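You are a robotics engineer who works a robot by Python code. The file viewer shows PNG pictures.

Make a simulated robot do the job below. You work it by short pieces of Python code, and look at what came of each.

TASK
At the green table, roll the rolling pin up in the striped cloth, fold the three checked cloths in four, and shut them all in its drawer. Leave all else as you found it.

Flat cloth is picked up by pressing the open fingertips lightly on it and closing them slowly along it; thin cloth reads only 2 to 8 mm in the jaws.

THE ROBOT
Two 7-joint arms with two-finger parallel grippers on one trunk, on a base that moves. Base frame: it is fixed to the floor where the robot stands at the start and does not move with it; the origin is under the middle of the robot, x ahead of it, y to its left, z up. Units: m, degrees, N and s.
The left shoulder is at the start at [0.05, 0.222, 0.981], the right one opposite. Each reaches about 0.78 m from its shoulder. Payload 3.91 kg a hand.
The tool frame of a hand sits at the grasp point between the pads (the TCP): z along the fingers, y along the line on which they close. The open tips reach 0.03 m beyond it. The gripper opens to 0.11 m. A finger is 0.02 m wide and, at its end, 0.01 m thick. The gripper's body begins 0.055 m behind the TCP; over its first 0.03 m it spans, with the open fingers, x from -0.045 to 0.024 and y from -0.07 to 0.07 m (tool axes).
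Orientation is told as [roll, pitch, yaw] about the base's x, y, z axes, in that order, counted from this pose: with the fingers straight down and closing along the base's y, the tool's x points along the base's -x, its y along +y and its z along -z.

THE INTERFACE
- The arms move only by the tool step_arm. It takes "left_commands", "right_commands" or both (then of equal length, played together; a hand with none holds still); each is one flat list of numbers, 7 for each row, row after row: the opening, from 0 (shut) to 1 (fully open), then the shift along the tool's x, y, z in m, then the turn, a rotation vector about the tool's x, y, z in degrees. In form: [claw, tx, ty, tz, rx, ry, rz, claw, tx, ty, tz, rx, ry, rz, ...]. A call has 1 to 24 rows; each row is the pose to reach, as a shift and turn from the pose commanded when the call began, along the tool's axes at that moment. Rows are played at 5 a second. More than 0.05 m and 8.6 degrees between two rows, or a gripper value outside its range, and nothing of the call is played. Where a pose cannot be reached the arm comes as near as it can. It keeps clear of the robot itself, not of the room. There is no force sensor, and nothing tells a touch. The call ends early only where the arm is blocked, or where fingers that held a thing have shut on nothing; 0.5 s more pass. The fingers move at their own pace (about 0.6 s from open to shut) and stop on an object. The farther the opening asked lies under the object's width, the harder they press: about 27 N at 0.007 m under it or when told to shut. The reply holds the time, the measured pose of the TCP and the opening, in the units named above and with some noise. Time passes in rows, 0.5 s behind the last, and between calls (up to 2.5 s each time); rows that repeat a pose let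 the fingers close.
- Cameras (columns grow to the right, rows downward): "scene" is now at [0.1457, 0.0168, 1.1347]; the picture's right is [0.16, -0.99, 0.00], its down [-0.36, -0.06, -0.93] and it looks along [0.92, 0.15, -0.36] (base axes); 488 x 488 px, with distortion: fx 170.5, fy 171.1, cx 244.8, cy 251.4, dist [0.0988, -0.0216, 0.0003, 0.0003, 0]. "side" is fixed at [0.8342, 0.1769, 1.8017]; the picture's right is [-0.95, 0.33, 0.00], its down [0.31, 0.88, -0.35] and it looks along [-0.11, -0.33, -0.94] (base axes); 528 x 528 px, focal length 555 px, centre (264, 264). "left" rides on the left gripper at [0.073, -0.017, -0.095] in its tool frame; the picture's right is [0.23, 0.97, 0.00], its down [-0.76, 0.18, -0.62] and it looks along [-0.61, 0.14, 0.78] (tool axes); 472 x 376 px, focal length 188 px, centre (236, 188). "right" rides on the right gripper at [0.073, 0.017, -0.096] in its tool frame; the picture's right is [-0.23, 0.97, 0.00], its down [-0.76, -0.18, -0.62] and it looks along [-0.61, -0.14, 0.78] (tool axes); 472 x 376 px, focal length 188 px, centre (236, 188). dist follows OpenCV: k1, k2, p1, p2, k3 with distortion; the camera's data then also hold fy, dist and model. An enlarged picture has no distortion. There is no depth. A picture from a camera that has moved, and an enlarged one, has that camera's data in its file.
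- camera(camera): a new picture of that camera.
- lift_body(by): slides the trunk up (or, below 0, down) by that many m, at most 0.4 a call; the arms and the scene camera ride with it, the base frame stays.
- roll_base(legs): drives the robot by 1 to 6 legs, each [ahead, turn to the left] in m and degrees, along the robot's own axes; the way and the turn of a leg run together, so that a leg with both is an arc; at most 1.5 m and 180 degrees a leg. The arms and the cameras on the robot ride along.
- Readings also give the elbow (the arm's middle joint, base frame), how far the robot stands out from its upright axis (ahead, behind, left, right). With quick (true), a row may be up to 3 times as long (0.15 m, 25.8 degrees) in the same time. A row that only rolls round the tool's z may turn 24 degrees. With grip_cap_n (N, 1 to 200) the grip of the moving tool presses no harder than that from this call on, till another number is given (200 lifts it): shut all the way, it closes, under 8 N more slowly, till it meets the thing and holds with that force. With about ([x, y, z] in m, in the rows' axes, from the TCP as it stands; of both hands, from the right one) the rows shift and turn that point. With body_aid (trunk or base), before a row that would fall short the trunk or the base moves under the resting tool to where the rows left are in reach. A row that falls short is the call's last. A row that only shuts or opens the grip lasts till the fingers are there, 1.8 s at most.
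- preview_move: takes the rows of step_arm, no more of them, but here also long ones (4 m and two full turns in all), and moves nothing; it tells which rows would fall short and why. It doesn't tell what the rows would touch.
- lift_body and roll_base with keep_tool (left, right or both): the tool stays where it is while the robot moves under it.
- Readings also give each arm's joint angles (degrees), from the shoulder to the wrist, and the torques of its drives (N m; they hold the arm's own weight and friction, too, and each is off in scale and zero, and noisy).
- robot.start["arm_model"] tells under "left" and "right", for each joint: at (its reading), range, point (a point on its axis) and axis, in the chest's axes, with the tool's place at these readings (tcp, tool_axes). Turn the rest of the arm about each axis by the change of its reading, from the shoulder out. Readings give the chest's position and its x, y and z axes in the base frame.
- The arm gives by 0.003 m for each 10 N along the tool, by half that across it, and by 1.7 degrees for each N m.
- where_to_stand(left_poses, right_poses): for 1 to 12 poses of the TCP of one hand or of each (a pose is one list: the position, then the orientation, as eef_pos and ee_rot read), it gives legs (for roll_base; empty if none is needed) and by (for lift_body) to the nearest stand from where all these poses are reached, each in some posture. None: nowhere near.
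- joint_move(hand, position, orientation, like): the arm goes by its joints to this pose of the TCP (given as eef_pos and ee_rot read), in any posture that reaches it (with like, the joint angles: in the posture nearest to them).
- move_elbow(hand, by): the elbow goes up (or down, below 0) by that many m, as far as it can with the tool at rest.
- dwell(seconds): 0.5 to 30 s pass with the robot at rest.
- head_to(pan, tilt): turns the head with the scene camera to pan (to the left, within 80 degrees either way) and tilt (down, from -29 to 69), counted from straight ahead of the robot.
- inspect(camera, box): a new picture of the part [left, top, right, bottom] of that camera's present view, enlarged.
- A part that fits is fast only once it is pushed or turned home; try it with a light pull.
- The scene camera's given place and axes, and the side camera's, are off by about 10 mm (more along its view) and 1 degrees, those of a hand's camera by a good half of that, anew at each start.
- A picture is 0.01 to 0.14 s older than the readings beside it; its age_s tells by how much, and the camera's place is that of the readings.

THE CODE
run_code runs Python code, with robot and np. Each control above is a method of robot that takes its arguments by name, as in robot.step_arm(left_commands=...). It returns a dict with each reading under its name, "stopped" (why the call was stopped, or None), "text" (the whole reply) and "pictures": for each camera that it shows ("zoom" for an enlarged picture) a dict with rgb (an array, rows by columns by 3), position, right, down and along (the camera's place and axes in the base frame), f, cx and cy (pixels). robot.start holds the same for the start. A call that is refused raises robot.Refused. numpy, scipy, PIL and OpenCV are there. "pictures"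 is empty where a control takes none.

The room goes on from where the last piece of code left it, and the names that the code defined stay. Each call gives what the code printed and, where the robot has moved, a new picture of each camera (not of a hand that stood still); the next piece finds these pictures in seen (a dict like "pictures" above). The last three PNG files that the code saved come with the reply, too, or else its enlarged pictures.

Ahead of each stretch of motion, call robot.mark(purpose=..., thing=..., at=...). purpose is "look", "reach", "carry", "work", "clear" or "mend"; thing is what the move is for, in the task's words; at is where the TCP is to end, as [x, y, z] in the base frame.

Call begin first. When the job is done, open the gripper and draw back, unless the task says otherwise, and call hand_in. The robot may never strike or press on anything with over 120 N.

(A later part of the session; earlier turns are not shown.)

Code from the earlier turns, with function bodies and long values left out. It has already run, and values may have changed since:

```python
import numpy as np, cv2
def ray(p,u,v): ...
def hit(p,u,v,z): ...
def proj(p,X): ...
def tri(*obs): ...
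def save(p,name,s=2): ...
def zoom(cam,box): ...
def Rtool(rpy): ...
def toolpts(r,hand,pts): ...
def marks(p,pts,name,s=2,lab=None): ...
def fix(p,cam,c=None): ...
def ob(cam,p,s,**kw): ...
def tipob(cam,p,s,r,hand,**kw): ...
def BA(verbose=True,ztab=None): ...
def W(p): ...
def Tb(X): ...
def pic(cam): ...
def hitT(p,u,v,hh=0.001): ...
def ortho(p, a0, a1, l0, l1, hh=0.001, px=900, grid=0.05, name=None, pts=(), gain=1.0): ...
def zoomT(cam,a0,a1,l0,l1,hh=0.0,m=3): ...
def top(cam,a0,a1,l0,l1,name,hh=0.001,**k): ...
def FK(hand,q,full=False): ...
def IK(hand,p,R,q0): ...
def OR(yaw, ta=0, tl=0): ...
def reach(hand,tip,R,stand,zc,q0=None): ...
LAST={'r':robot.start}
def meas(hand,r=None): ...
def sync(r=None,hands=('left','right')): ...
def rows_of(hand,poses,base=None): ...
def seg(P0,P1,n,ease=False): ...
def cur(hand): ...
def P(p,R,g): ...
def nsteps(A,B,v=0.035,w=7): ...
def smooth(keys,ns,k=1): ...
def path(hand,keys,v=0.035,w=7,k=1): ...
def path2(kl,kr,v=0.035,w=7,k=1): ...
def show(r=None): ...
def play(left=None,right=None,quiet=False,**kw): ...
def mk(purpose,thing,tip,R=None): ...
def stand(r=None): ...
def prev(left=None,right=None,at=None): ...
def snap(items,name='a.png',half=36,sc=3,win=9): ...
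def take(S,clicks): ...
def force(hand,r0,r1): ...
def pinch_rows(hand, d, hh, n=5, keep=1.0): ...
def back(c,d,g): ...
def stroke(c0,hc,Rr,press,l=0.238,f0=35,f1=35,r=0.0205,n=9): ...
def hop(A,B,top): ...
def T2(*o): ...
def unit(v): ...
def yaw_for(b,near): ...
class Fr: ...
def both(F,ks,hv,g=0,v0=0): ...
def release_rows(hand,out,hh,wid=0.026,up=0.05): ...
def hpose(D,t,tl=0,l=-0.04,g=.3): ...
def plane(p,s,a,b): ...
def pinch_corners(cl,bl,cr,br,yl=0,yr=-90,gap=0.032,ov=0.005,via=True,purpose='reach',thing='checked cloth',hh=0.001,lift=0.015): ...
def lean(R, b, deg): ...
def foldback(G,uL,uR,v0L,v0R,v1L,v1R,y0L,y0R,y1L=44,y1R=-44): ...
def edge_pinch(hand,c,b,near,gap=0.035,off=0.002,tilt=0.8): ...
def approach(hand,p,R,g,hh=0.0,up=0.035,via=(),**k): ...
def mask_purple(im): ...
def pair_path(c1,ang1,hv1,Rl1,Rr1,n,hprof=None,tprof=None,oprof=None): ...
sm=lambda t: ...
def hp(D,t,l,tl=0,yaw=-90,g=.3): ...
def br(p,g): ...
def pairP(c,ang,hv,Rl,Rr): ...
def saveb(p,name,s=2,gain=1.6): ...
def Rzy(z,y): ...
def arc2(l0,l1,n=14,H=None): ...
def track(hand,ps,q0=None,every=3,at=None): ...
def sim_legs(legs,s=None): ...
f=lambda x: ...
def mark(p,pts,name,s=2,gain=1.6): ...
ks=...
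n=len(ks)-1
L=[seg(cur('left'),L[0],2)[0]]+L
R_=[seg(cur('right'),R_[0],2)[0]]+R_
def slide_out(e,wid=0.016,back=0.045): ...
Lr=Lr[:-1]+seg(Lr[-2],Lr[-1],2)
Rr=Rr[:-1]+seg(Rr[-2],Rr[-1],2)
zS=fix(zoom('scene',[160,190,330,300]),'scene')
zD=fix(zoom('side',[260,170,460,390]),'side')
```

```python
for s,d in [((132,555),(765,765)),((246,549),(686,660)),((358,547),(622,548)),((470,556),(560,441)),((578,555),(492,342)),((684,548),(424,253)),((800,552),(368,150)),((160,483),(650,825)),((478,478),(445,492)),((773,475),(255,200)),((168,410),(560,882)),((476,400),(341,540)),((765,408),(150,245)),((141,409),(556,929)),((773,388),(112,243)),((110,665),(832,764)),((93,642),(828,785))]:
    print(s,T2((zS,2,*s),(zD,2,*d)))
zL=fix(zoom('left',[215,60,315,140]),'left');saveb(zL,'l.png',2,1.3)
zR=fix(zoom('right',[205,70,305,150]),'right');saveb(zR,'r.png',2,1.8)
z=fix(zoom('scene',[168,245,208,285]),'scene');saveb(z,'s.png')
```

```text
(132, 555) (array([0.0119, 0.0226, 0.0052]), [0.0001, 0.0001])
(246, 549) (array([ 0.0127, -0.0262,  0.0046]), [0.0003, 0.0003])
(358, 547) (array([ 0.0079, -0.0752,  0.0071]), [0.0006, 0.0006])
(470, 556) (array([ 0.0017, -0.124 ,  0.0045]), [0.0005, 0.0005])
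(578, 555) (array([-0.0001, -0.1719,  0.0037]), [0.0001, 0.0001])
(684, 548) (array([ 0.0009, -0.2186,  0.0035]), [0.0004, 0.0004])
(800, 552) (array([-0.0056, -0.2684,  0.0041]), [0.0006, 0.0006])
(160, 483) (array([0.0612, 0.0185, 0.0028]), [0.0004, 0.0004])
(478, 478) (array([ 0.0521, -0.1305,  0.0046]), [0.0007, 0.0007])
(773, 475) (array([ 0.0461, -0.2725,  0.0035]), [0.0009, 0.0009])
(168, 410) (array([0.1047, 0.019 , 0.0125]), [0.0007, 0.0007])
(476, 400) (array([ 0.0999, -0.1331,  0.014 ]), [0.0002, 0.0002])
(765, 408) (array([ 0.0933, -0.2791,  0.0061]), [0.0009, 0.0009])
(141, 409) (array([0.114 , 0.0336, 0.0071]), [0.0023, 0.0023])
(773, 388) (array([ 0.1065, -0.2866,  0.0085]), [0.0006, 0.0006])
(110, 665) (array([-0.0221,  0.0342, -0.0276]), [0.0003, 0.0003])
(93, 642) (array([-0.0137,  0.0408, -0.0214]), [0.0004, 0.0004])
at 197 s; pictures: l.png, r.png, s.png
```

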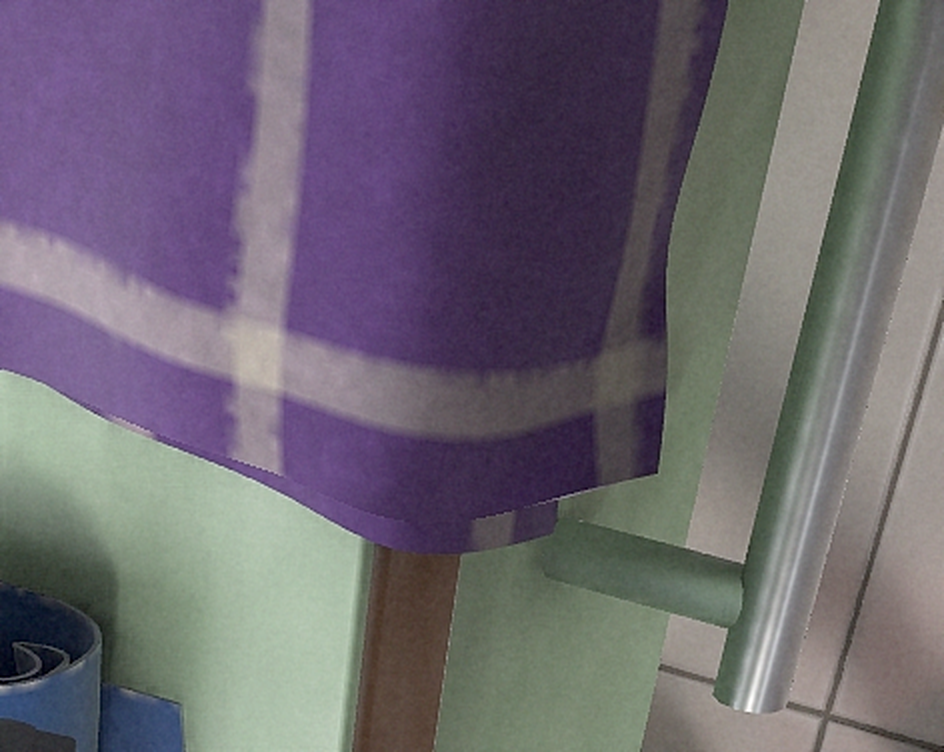

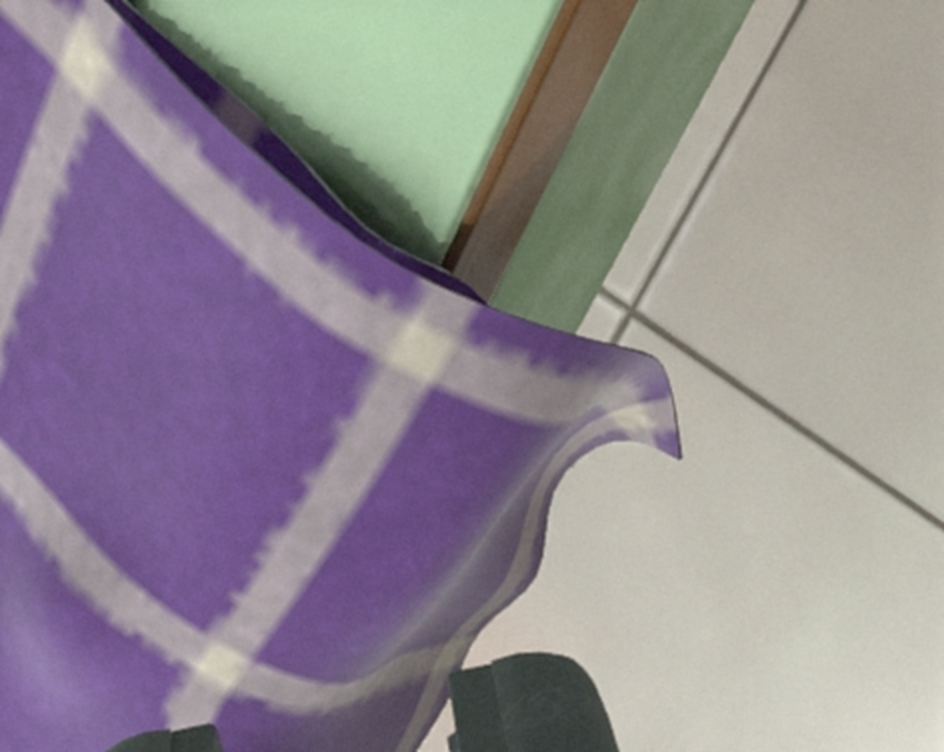

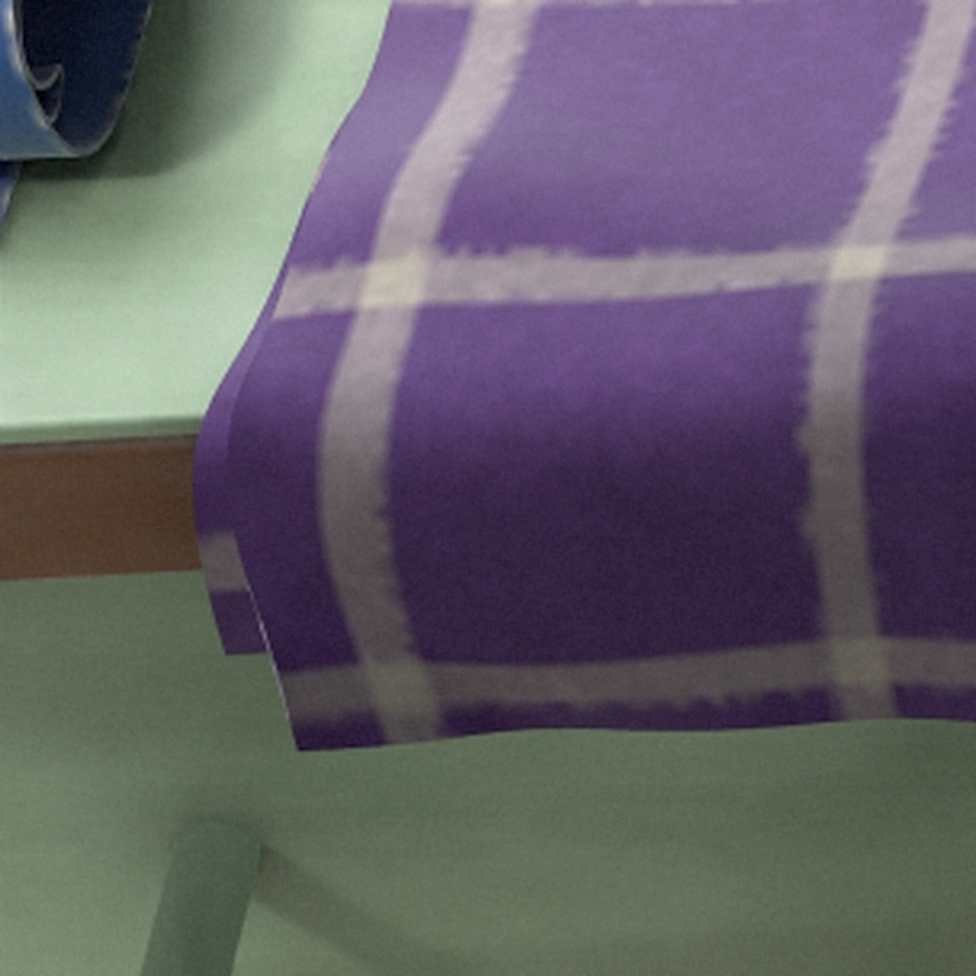

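```python
b=unit([-1,-1,0]);RLp=lean(OR(135),b,0.8)
inner0=np.array([0.078,0.006,0]);c0=inner0-b*(0.025+0.005)
RRd=OR(-180)
kl=[P((0.04,0.035,0.075),OR(110,15),0.35),P(c0+[0,0,0.035],RLp,0.05/0.11)]
kr=[P((0.0,-0.235,0.07),OR(-205,12,3),0.55),P((0.04,-0.205,0.035),RRd,0.09/0.11)]
L,R_=path2(kl,kr)
L+=seg(L[-1],P(c0+[0,0,0.0015],RLp,0.05/0.11),3,True);R_+=seg(R_[-1],P((0.04,-0.205,0.002),RRd,0.09/0.11),3,True)
L2=seg(L[-1],P(c0+[0.019,0,0.0015],RLp,0.05/0.11),5);R2=seg(R_[-1],P((0.071,-0.205,0.002),RRd,0.09/0.11),5)
print(len(L));prev(left=L+L2,right=R_+R2)
mk('reach','purple checked cloth',L[-1][0])
r0=LAST['r']
play(left=L,right=R_)
mk('work','purple checked cloth',L2[-1][0])
play(left=L2,right=R2)
zS=fix(zoom('scene',[160,190,330,300]),'scene');saveb(zS,'s.png')
zD=fix(zoom('side',[260,170,460,390]),'side');saveb(zD,'d.png')
```

```text
14
every row is in reach
left tip [0.0992 0.0268 0.0034] err mm [-0.  -0.4  1.9] deg 0.3 w 0.0507 q [ 105   22 -115   73  -70   76    0] tq [11.89, -1.23, 3.9, -1.4, 0.05, -0.2, -0.11]
right tip [ 0.0394 -0.2052  0.0036] err mm [-0.6 -0.2  1.6] deg 0.1 w 0.0904 q [ 102   27 -106   90  -80   79   60] tq [13.01, -0.78, 4.52, -1.11, 0.18, -0.04, 0.06]
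t 200.3 stopped None chest [0.1006, -0.1791, 1.0415]
left tip [0.1175 0.0269 0.0033] err mm [-0.7 -0.3  1.8] deg 0.3 w 0.051 q [ 103   20 -115   66  -69   77   -4] tq [12.82, -0.05, 3.53, -0.99, -0.2, -0.44, -0.03]
right tip [ 0.0694 -0.2054  0.0036] err mm [-1.6 -0.4  1.6] deg 0.1 w 0.0904 q [ 100   24 -106   81  -79   80   55] tq [13.3, -0.85, 4.42, -1.65, -0.17, -0.25, 0.04]
t 201.8 stopped None chest [0.1003, -0.1791, 1.0413]
at 202 s; pictures: scene, right, left, side, s.png, d.png
```

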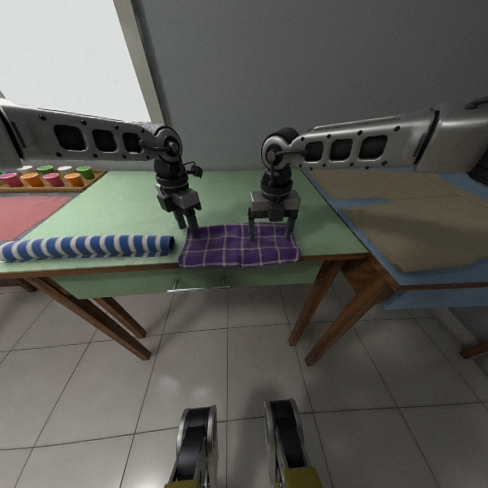

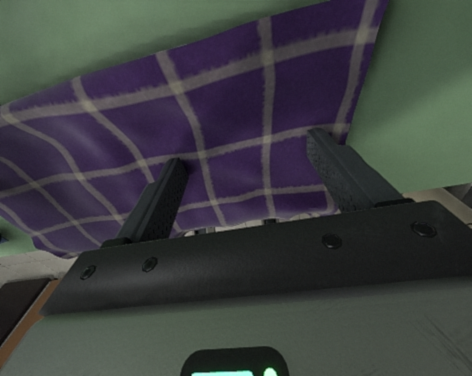

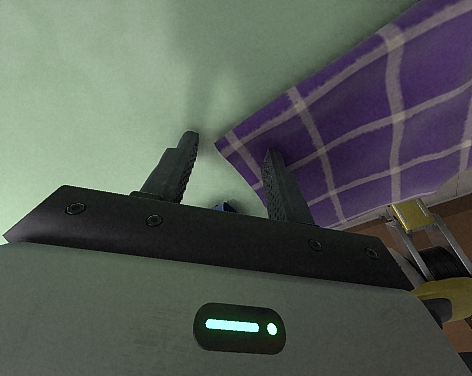

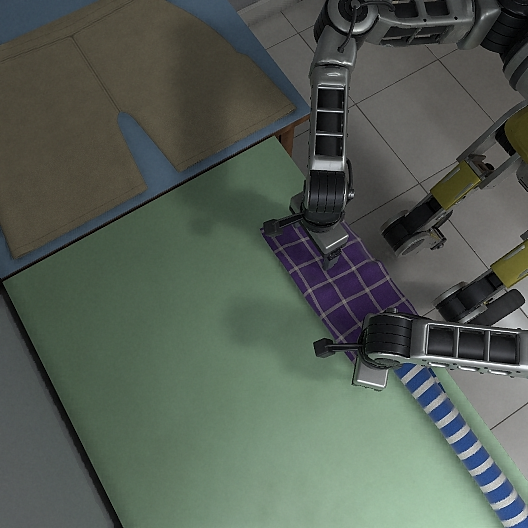

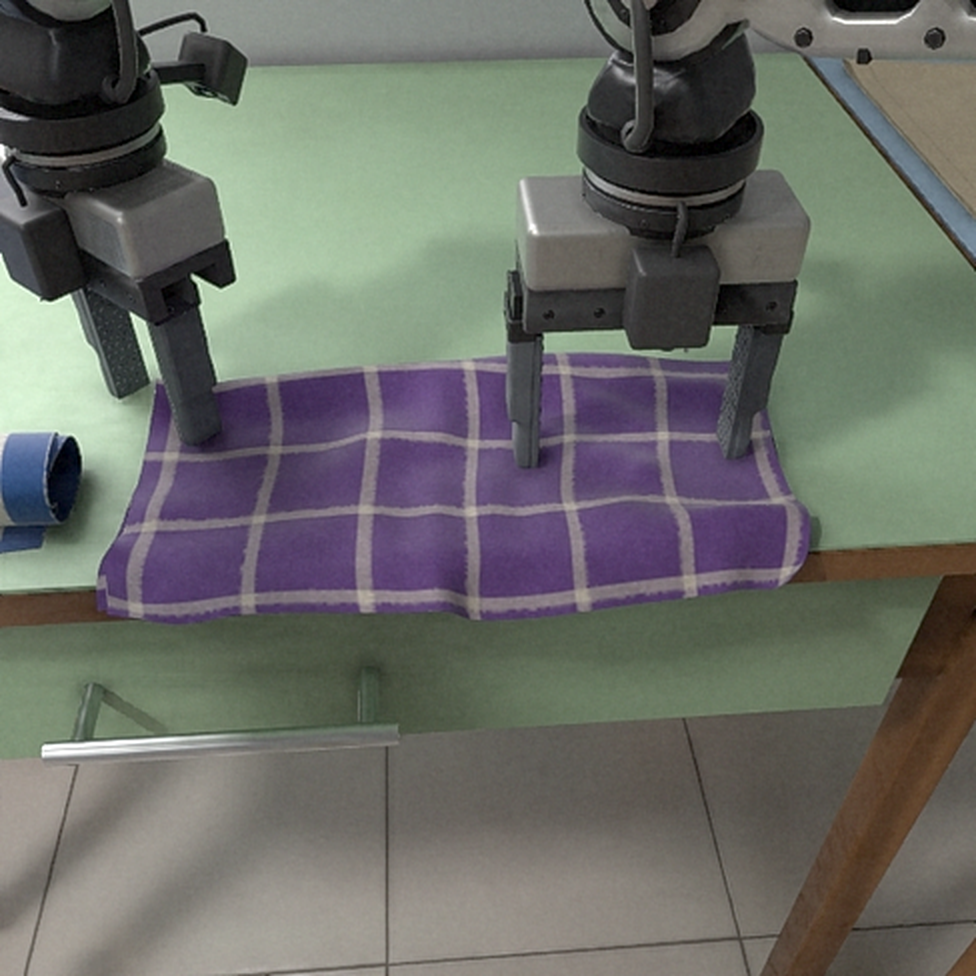

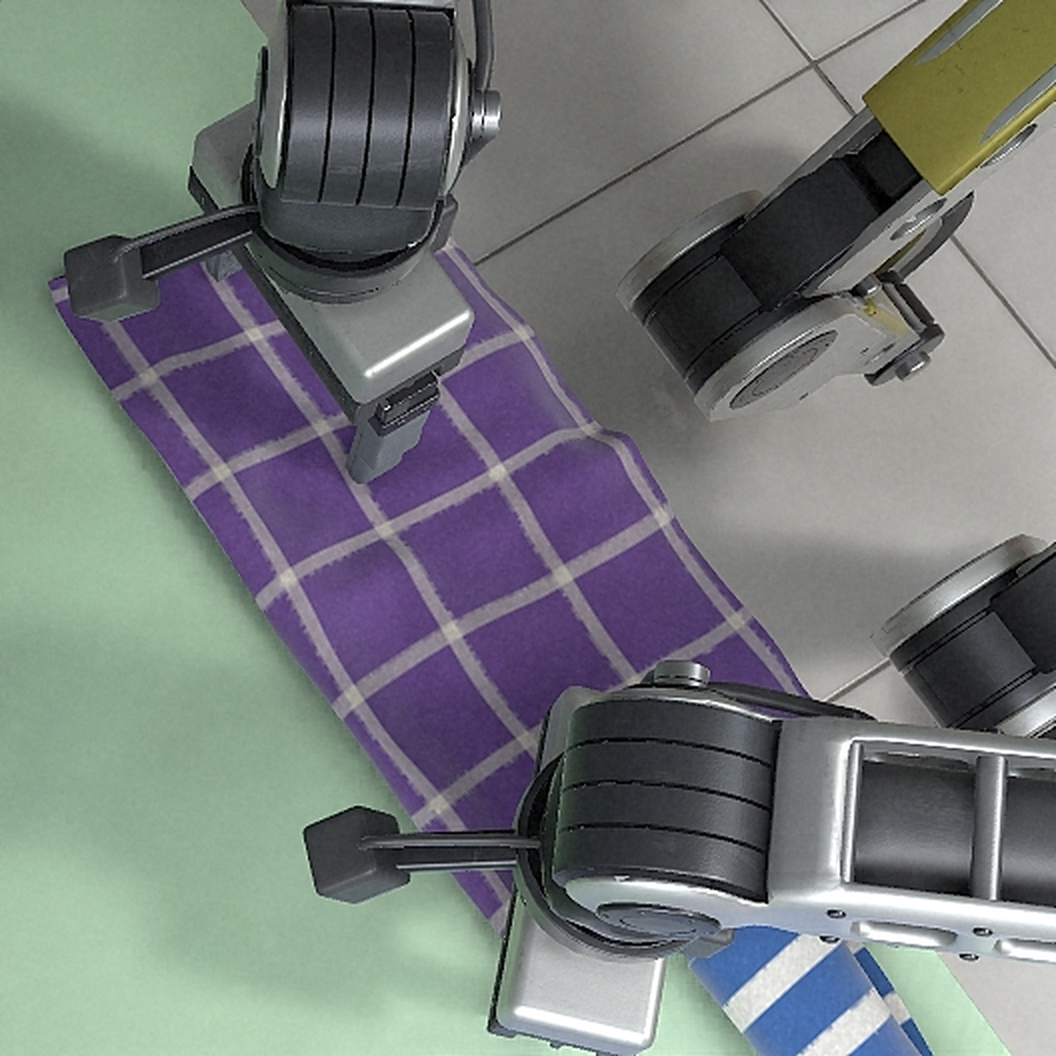

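```python
for s,d in [((258,517),(640,680)),((364,513),(565,577)),((470,512),(498,472)),((571,505),(440,385)),((249,603),(738,622)),((366,600),(660,517)),((583,595),(521,334)),((468,370),(288,579)),((563,362),(222,470))]:
    print(s,T2((zS,2,*s),(zD,2,*d)))
print(hitT(zS,146/2,527/2,0.004),hitT(zS,125/2,530/2,0.004),hitT(zS,783/2,500/2,0.004),hitT(zS,795/2,500/2,0.004))
for h in(-0.005,-0.01,-0.015):print(hitT(zS,108/2,613/2,h),hitT(zS,97/2,608/2,h),hitT(zS,785/2,588/2,h))
z=fix(zoom('scene',[168,245,208,285]),'scene');saveb(z,'s.png')
z=fix(zoom('scene',[272,238,312,278]),'scene');saveb(z,'s2.png')
def scoopP(lt,R,w):
    up=R[:,1]*np.sign(R[2,1]);return P(np.array(lt)+up*w/2,R,w/0.11)
RLs=OR(85,45);RRs=OR(-265,43)
kl=[P(cur('left')[0]+[0,0,0.03],RLp,0.5),P((0.02,0.03,0.06),OR(100,28),0.5),scoopP((-0.045,0.022,-0.005),RLs,0.055),scoopP((-0.04,0.022,-0.029),RLs,0.055),scoopP((-0.01,0.022,-0.029),RLs,0.055)]
kr=[P(cur('right')[0]+[0,0,0.03],RRd,0.8),P((0.01,-0.24,0.06),OR(-235,25),0.55),scoopP((-0.042,-0.258,-0.005),RRs,0.055),scoopP((-0.038,-0.258,-0.029),RRs,0.055),scoopP((-0.005,-0.258,-0.029),RRs,0.055)]
L,R_=path2(kl,kr);print(len(L));prev(left=L,right=R_)
```

```text
(258, 517) (array([ 0.0323, -0.0293,  0.0047]), [0.0005, 0.0005])
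(364, 513) (array([ 0.0323, -0.0774,  0.0041]), [0.0003, 0.0003])
(470, 512) (array([ 0.0296, -0.1259,  0.0042]), [0.0001, 0.0001])
(571, 505) (array([ 0.0286, -0.1698,  0.0059]), [0.0025, 0.0025])
(249, 603) (array([-0.015 , -0.0287, -0.0004]), [0.0008, 0.0008])
(366, 600) (array([-0.0154, -0.0786, -0.0017]), [0.0002, 0.0002])
(583, 595) (array([-0.0155, -0.1718, -0.0059]), [0.0007, 0.0007])
(468, 370) (array([ 0.1258, -0.1306,  0.0139]), [0.0, 0.0])
(563, 362) (array([ 0.124 , -0.1798,  0.0178]), [0.0001, 0.0001])
[0.0302 0.0201 0.004 ] [0.0289 0.0292 0.004 ] [ 0.0278 -0.2711  0.004 ] [ 0.0274 -0.2767  0.004 ]
[-0.0122  0.031  -0.005 ] [-0.009   0.0362 -0.005 ] [-0.0182 -0.2608 -0.005 ]
[-0.0078  0.0332 -0.01  ] [-0.0046  0.0385 -0.01  ] [-0.0139 -0.2631 -0.01  ]
[-0.0034  0.0353 -0.015 ] [-0.0001  0.0407 -0.015 ] [-0.0095 -0.2654 -0.015 ]
17
every row is in reach
at 202 s; pictures: scene, side, s.png, s2.png
```

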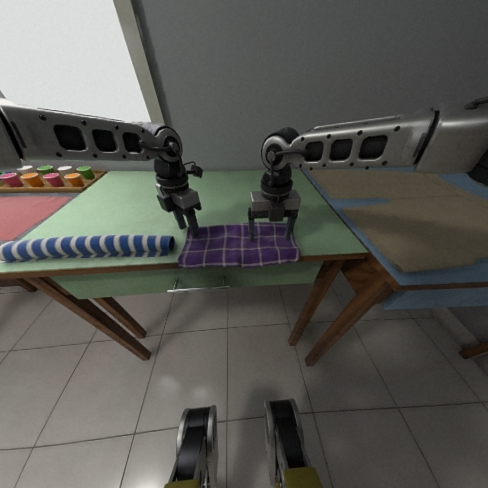

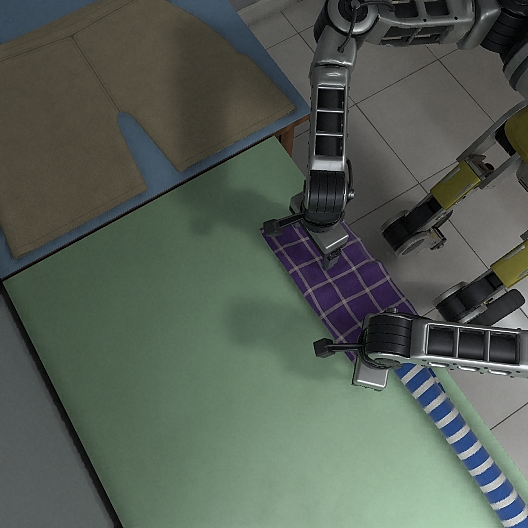

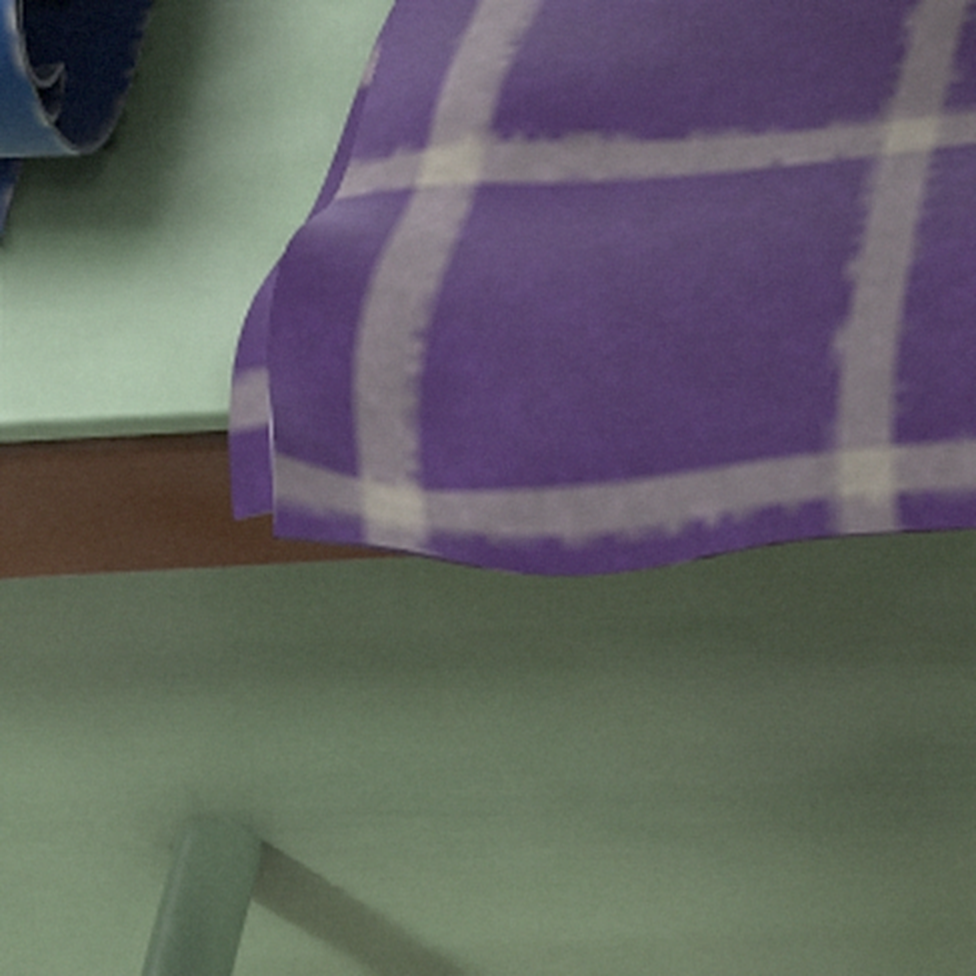

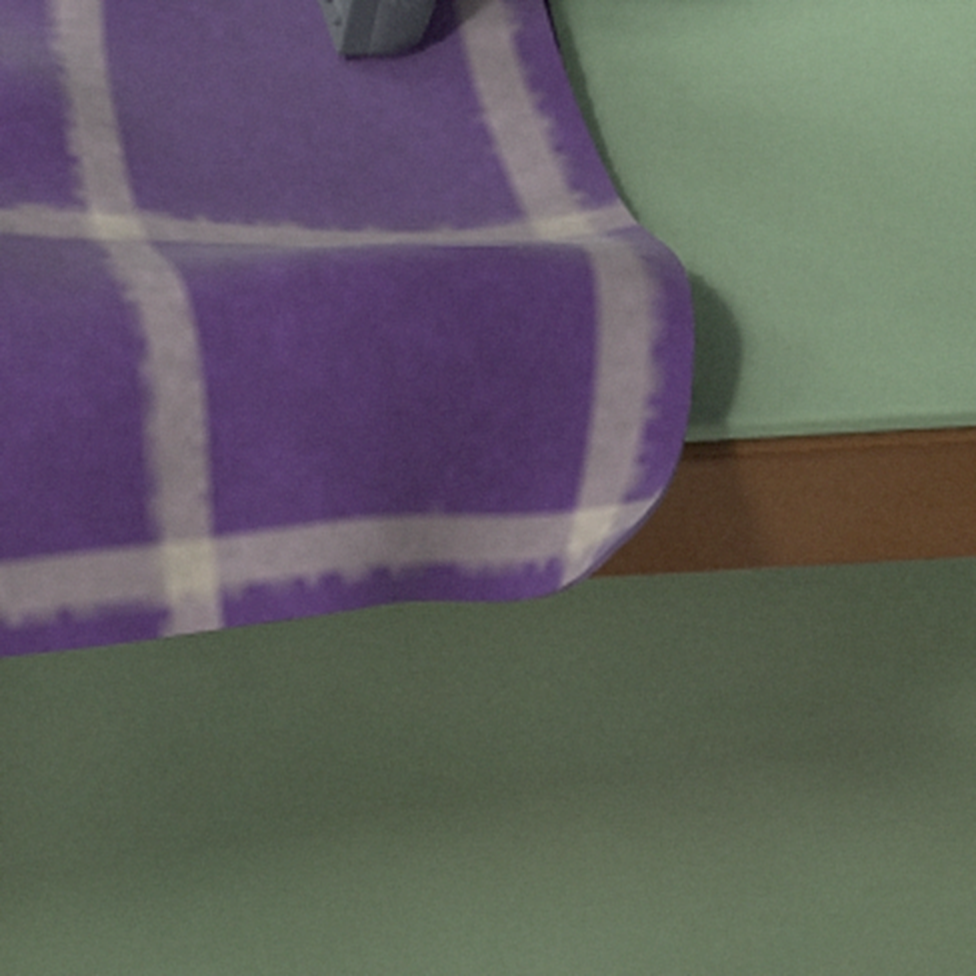

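```python
kl=[P(cur('left')[0]+[0,0,0.03],RLp,0.5),P((0.02,0.025,0.06),OR(100,28),0.5),scoopP((-0.045,0.014,0.0),RLs,0.055),scoopP((-0.036,0.014,-0.027),RLs,0.055)]
kr=[P(cur('right')[0]+[0,0,0.03],RRd,0.8),P((0.01,-0.24,0.06),OR(-235,25),0.55),scoopP((-0.042,-0.256,0.0),RRs,0.055),scoopP((-0.036,-0.256,-0.027),RRs,0.055)]
L,R_=path2(kl,kr)
mk('mend','top layer of the purple checked cloth',L[-1][0],L[-1][1])
play(left=L,right=R_)
zL=fix(zoom('left',[186,70,306,170]),'left');saveb(zL,'l.png',2,1.3)
zR=fix(zoom('right',[176,80,296,180]),'right');saveb(zR,'r.png',2,1.8)
zD=fix(zoom('side',[260,170,460,390]),'side');saveb(zD,'d.png')
```

```text
left tip [-0.017   0.0115 -0.0079] err mm [-0.3 -0.2 -0.3] deg 0.3 w 0.0547 q [ 113   27 -132  137 -143   75   31] tq [9.46, -0.75, 3.41, -0.3, -0.47, 0.32, -0.09]
right tip [-0.016  -0.2544 -0.0087] err mm [-0.  -0.8 -0.4] deg 0.1 w 0.0544 q [  69   51  -87  139 -151   89  172] tq [9.62, 0.41, 4.42, 1.53, -0.56, -0.05, 0.08]
t 205.6 stopped None chest [0.1009, -0.179, 1.0413]
at 206 s; pictures: scene, right, left, side, l.png, r.png, d.png
```

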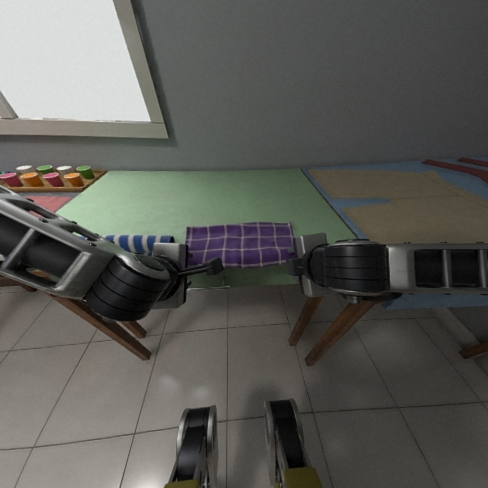

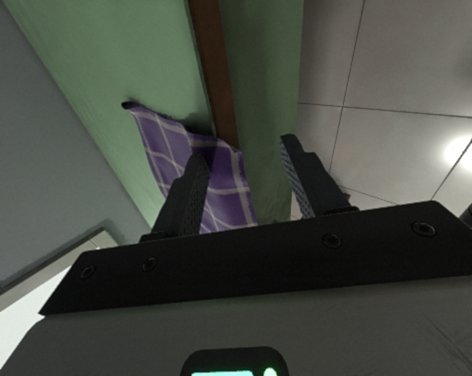

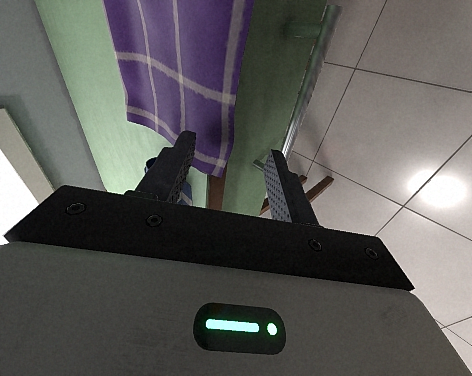

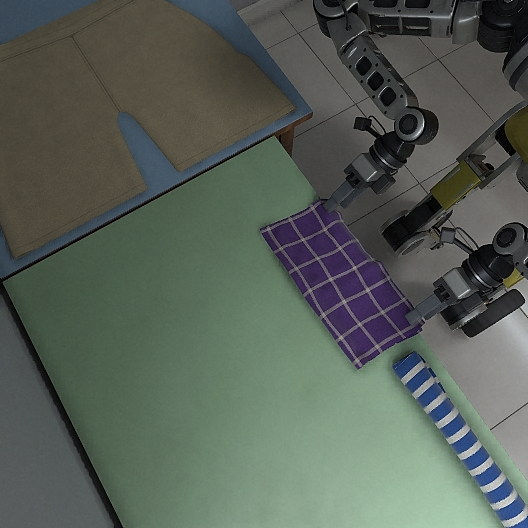

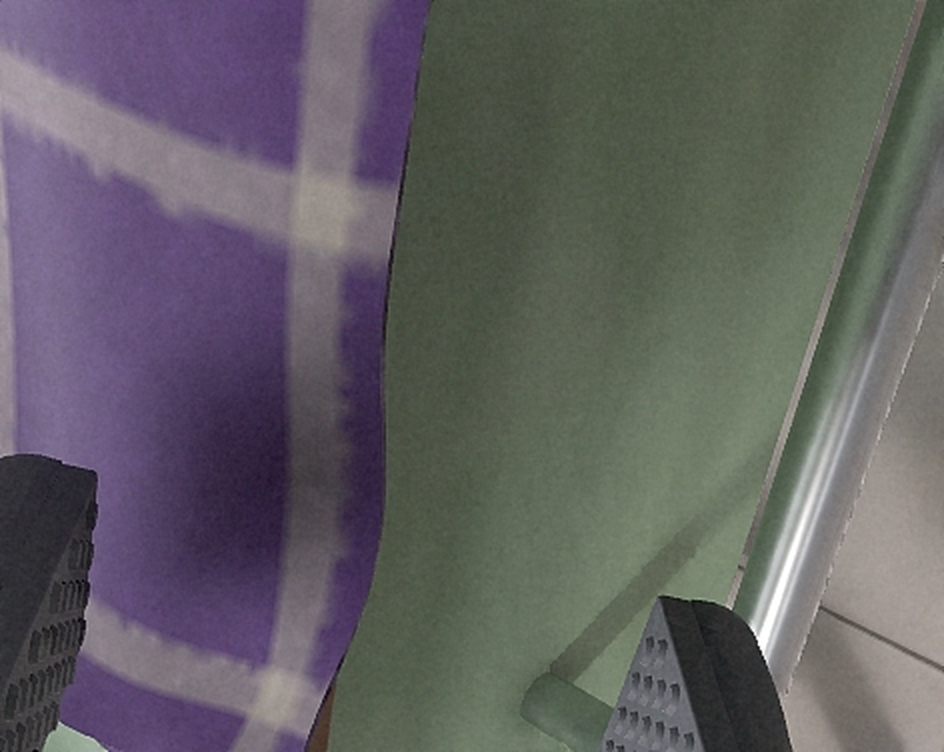

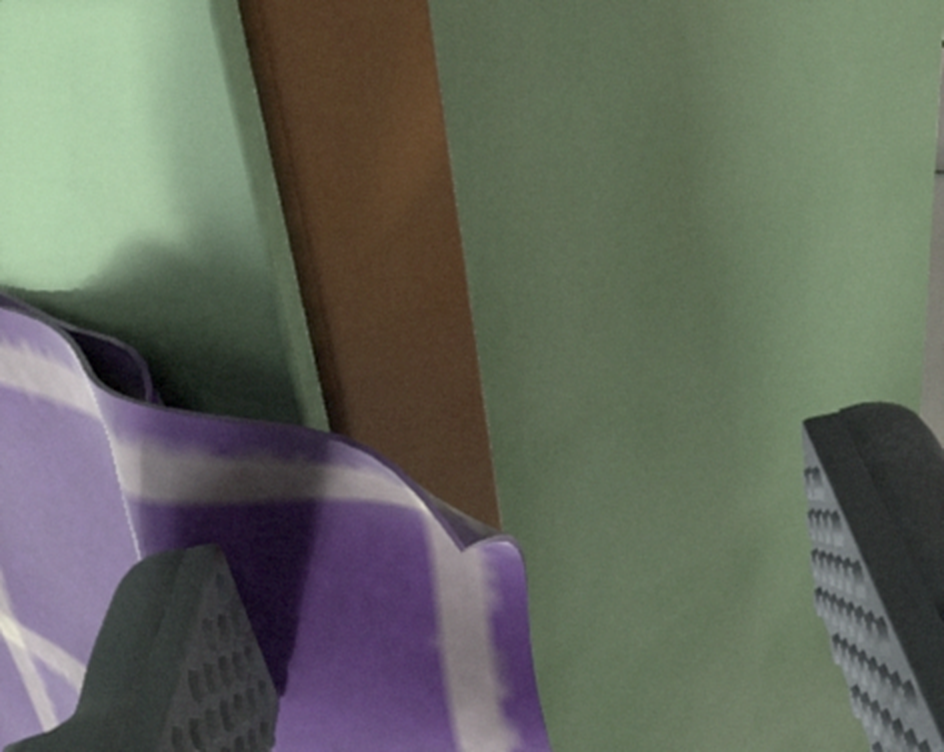

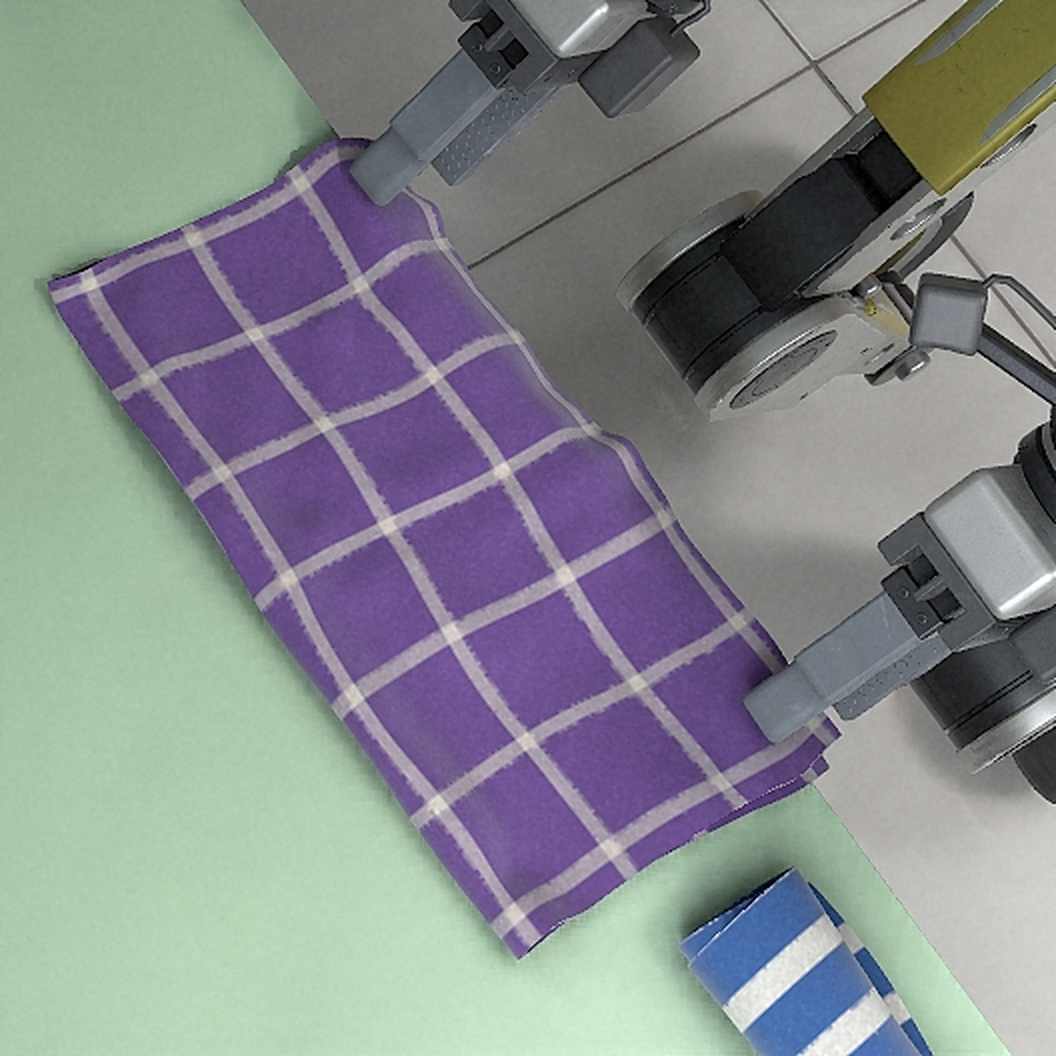

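```python
pL=pic('left')
print('top corner',T2((pL,1,221,178),(zD,2,840,735)),'stripe x',T2((zL,2,283,697),(zD,2,815,727)),T2((zL,2,325,210),(zD,2,738,622)),T2((zL,2,392,240),(zD,2,752,615)))
print('bottom',[hitT(zD,828/2,768/2,h) for h in(0,-0.004,-0.008)])
print('right',T2((zR,2,520,545),(zD,2,440,205)),T2((zR,2,465,548),(zD,2,425,200)),[hitT(zR,530/2,650/2,h) for h in(0,-0.005,-0.01)])
z=fix(zoom('left',[186,140,256,200]),'left');saveb(z,'l.png',2,1.3)
z=fix(zoom('side',[390,295,440,345]),'side');saveb(z,'d.png',2)
```

```text
top corner (array([-0.0203,  0.0287,  0.003 ]), [0.0005, 0.0005]) stripe x (array([-0.0149,  0.0201, -0.0008]), [0.0007, 0.0007]) (array([-0.0149, -0.0278,  0.0005]), [0.0, 0.0]) (array([-0.0217, -0.0273, -0.0007]), [0.0001, 0.0001])
bottom [array([-0.0096,  0.036 ,  0.    ]), array([-0.0111,  0.0358, -0.004 ]), array([-0.0126,  0.0357, -0.008 ])]
right (array([-0.0171, -0.2459, -0.0139]), [0.0104, 0.0104]) (array([-0.0126, -0.2483, -0.0094]), [0.0086, 0.0086]) [array([-0.0241, -0.2537,  0.    ]), array([-0.019 , -0.2492, -0.005 ]), array([-0.014 , -0.2447, -0.01  ])]
at 206 s; pictures: l.png, d.png
```

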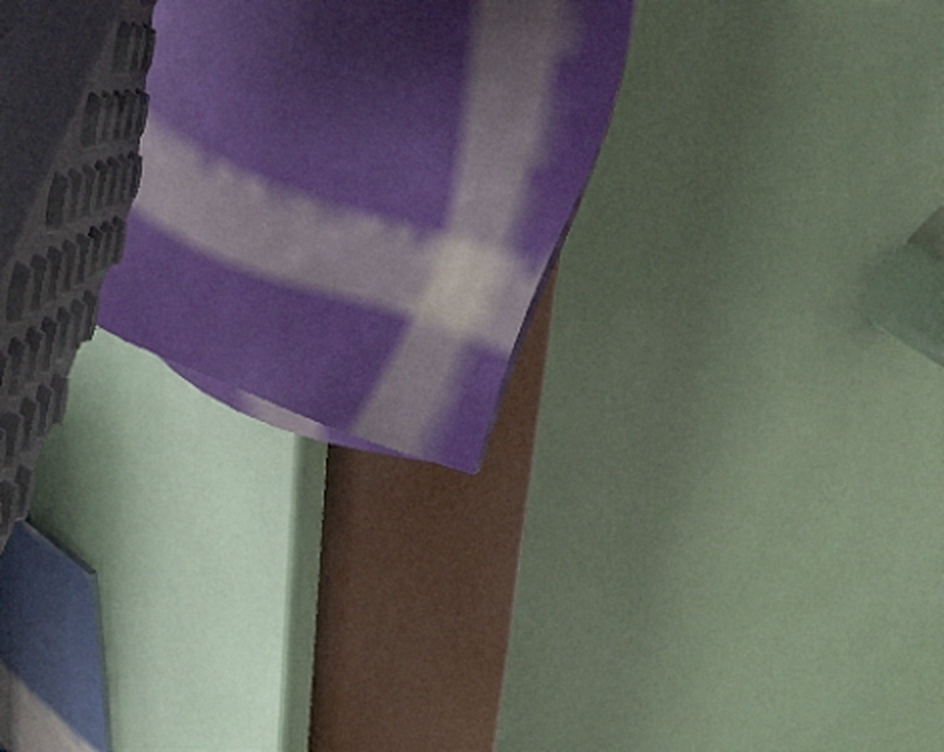

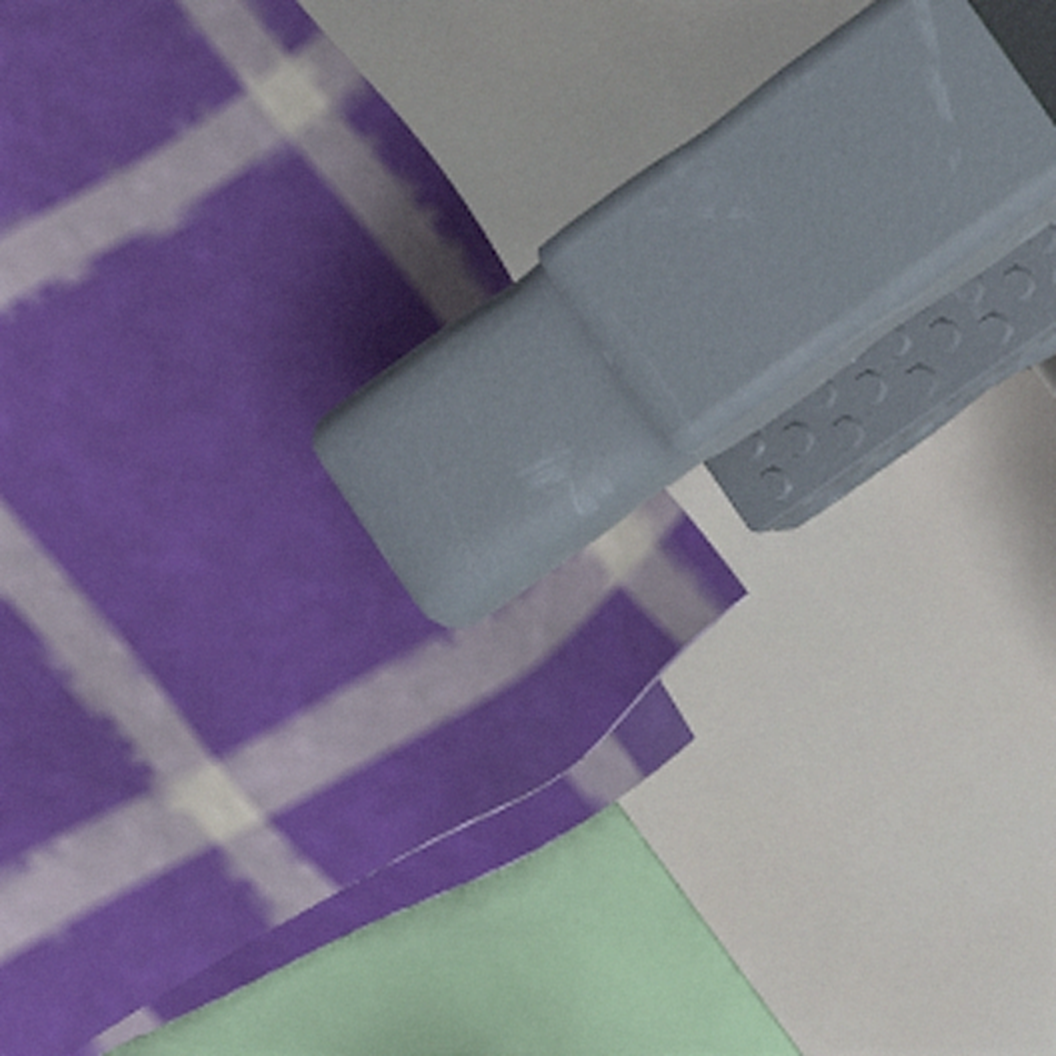

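```python
def scoop_rows(hand,at,l,h0,R,w=0.055,h1=0.0015):
    o=seg(cur(hand),scoopP((at,l,h0),R,w),3)
    o+=[scoopP((at,l,h0+(h1-h0)*t),R,ww) for t,ww in((0.3,w),(0.6,w-0.005),(0.85,w-0.013),(1,0.032),(1,0.022),(1,0.0125))]
    e=scoopP((at,l,h1),R,0.003)
    return o+[P(e[0],R,0),P(e[0],R,0)]
RRs2=OR(-261,43)
L=scoop_rows('left',-0.0105,0.014,-0.021,RLs);R_=scoop_rows('right',-0.004,-0.256,-0.027,RRs2)
prev(left=L,right=R_)
mk('mend','top layer of the purple checked cloth',L[-1][0],L[-1][1])
play(left=L,right=R_)
zL=fix(zoom('left',[186,100,286,180]),'left');saveb(zL,'l.png',2,1.5)
zR=fix(zoom('right',[186,100,286,180]),'right');saveb(zR,'r.png',2,1.8)
zD=fix(zoom('side',[260,170,460,390]),'side');saveb(zD,'d.png')
```

```text
every row is in reach
left tip [-0.0101  0.0135  0.0025] err mm [-0.7 -0.3 -0. ] deg 0.2 w 0.002 q [ 114   28 -130  137 -141   74   29] tq [9.17, -1.39, 3.81, -0.51, -0.47, 0.39, -0.06]
right tip [-0.0019 -0.2553  0.0077] err mm [1.  0.4 5.2] deg 1.1 w 0.0017 q [  72   51  -86  138 -148   88  167] tq [5.84, 1.19, 1.16, 1.05, 1.04, 0.25, -0.07]
t 208.4 stopped None chest [0.1006, -0.1789, 1.0407]
at 208 s; pictures: scene, right, left, side, l.png, r.png, d.png
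```

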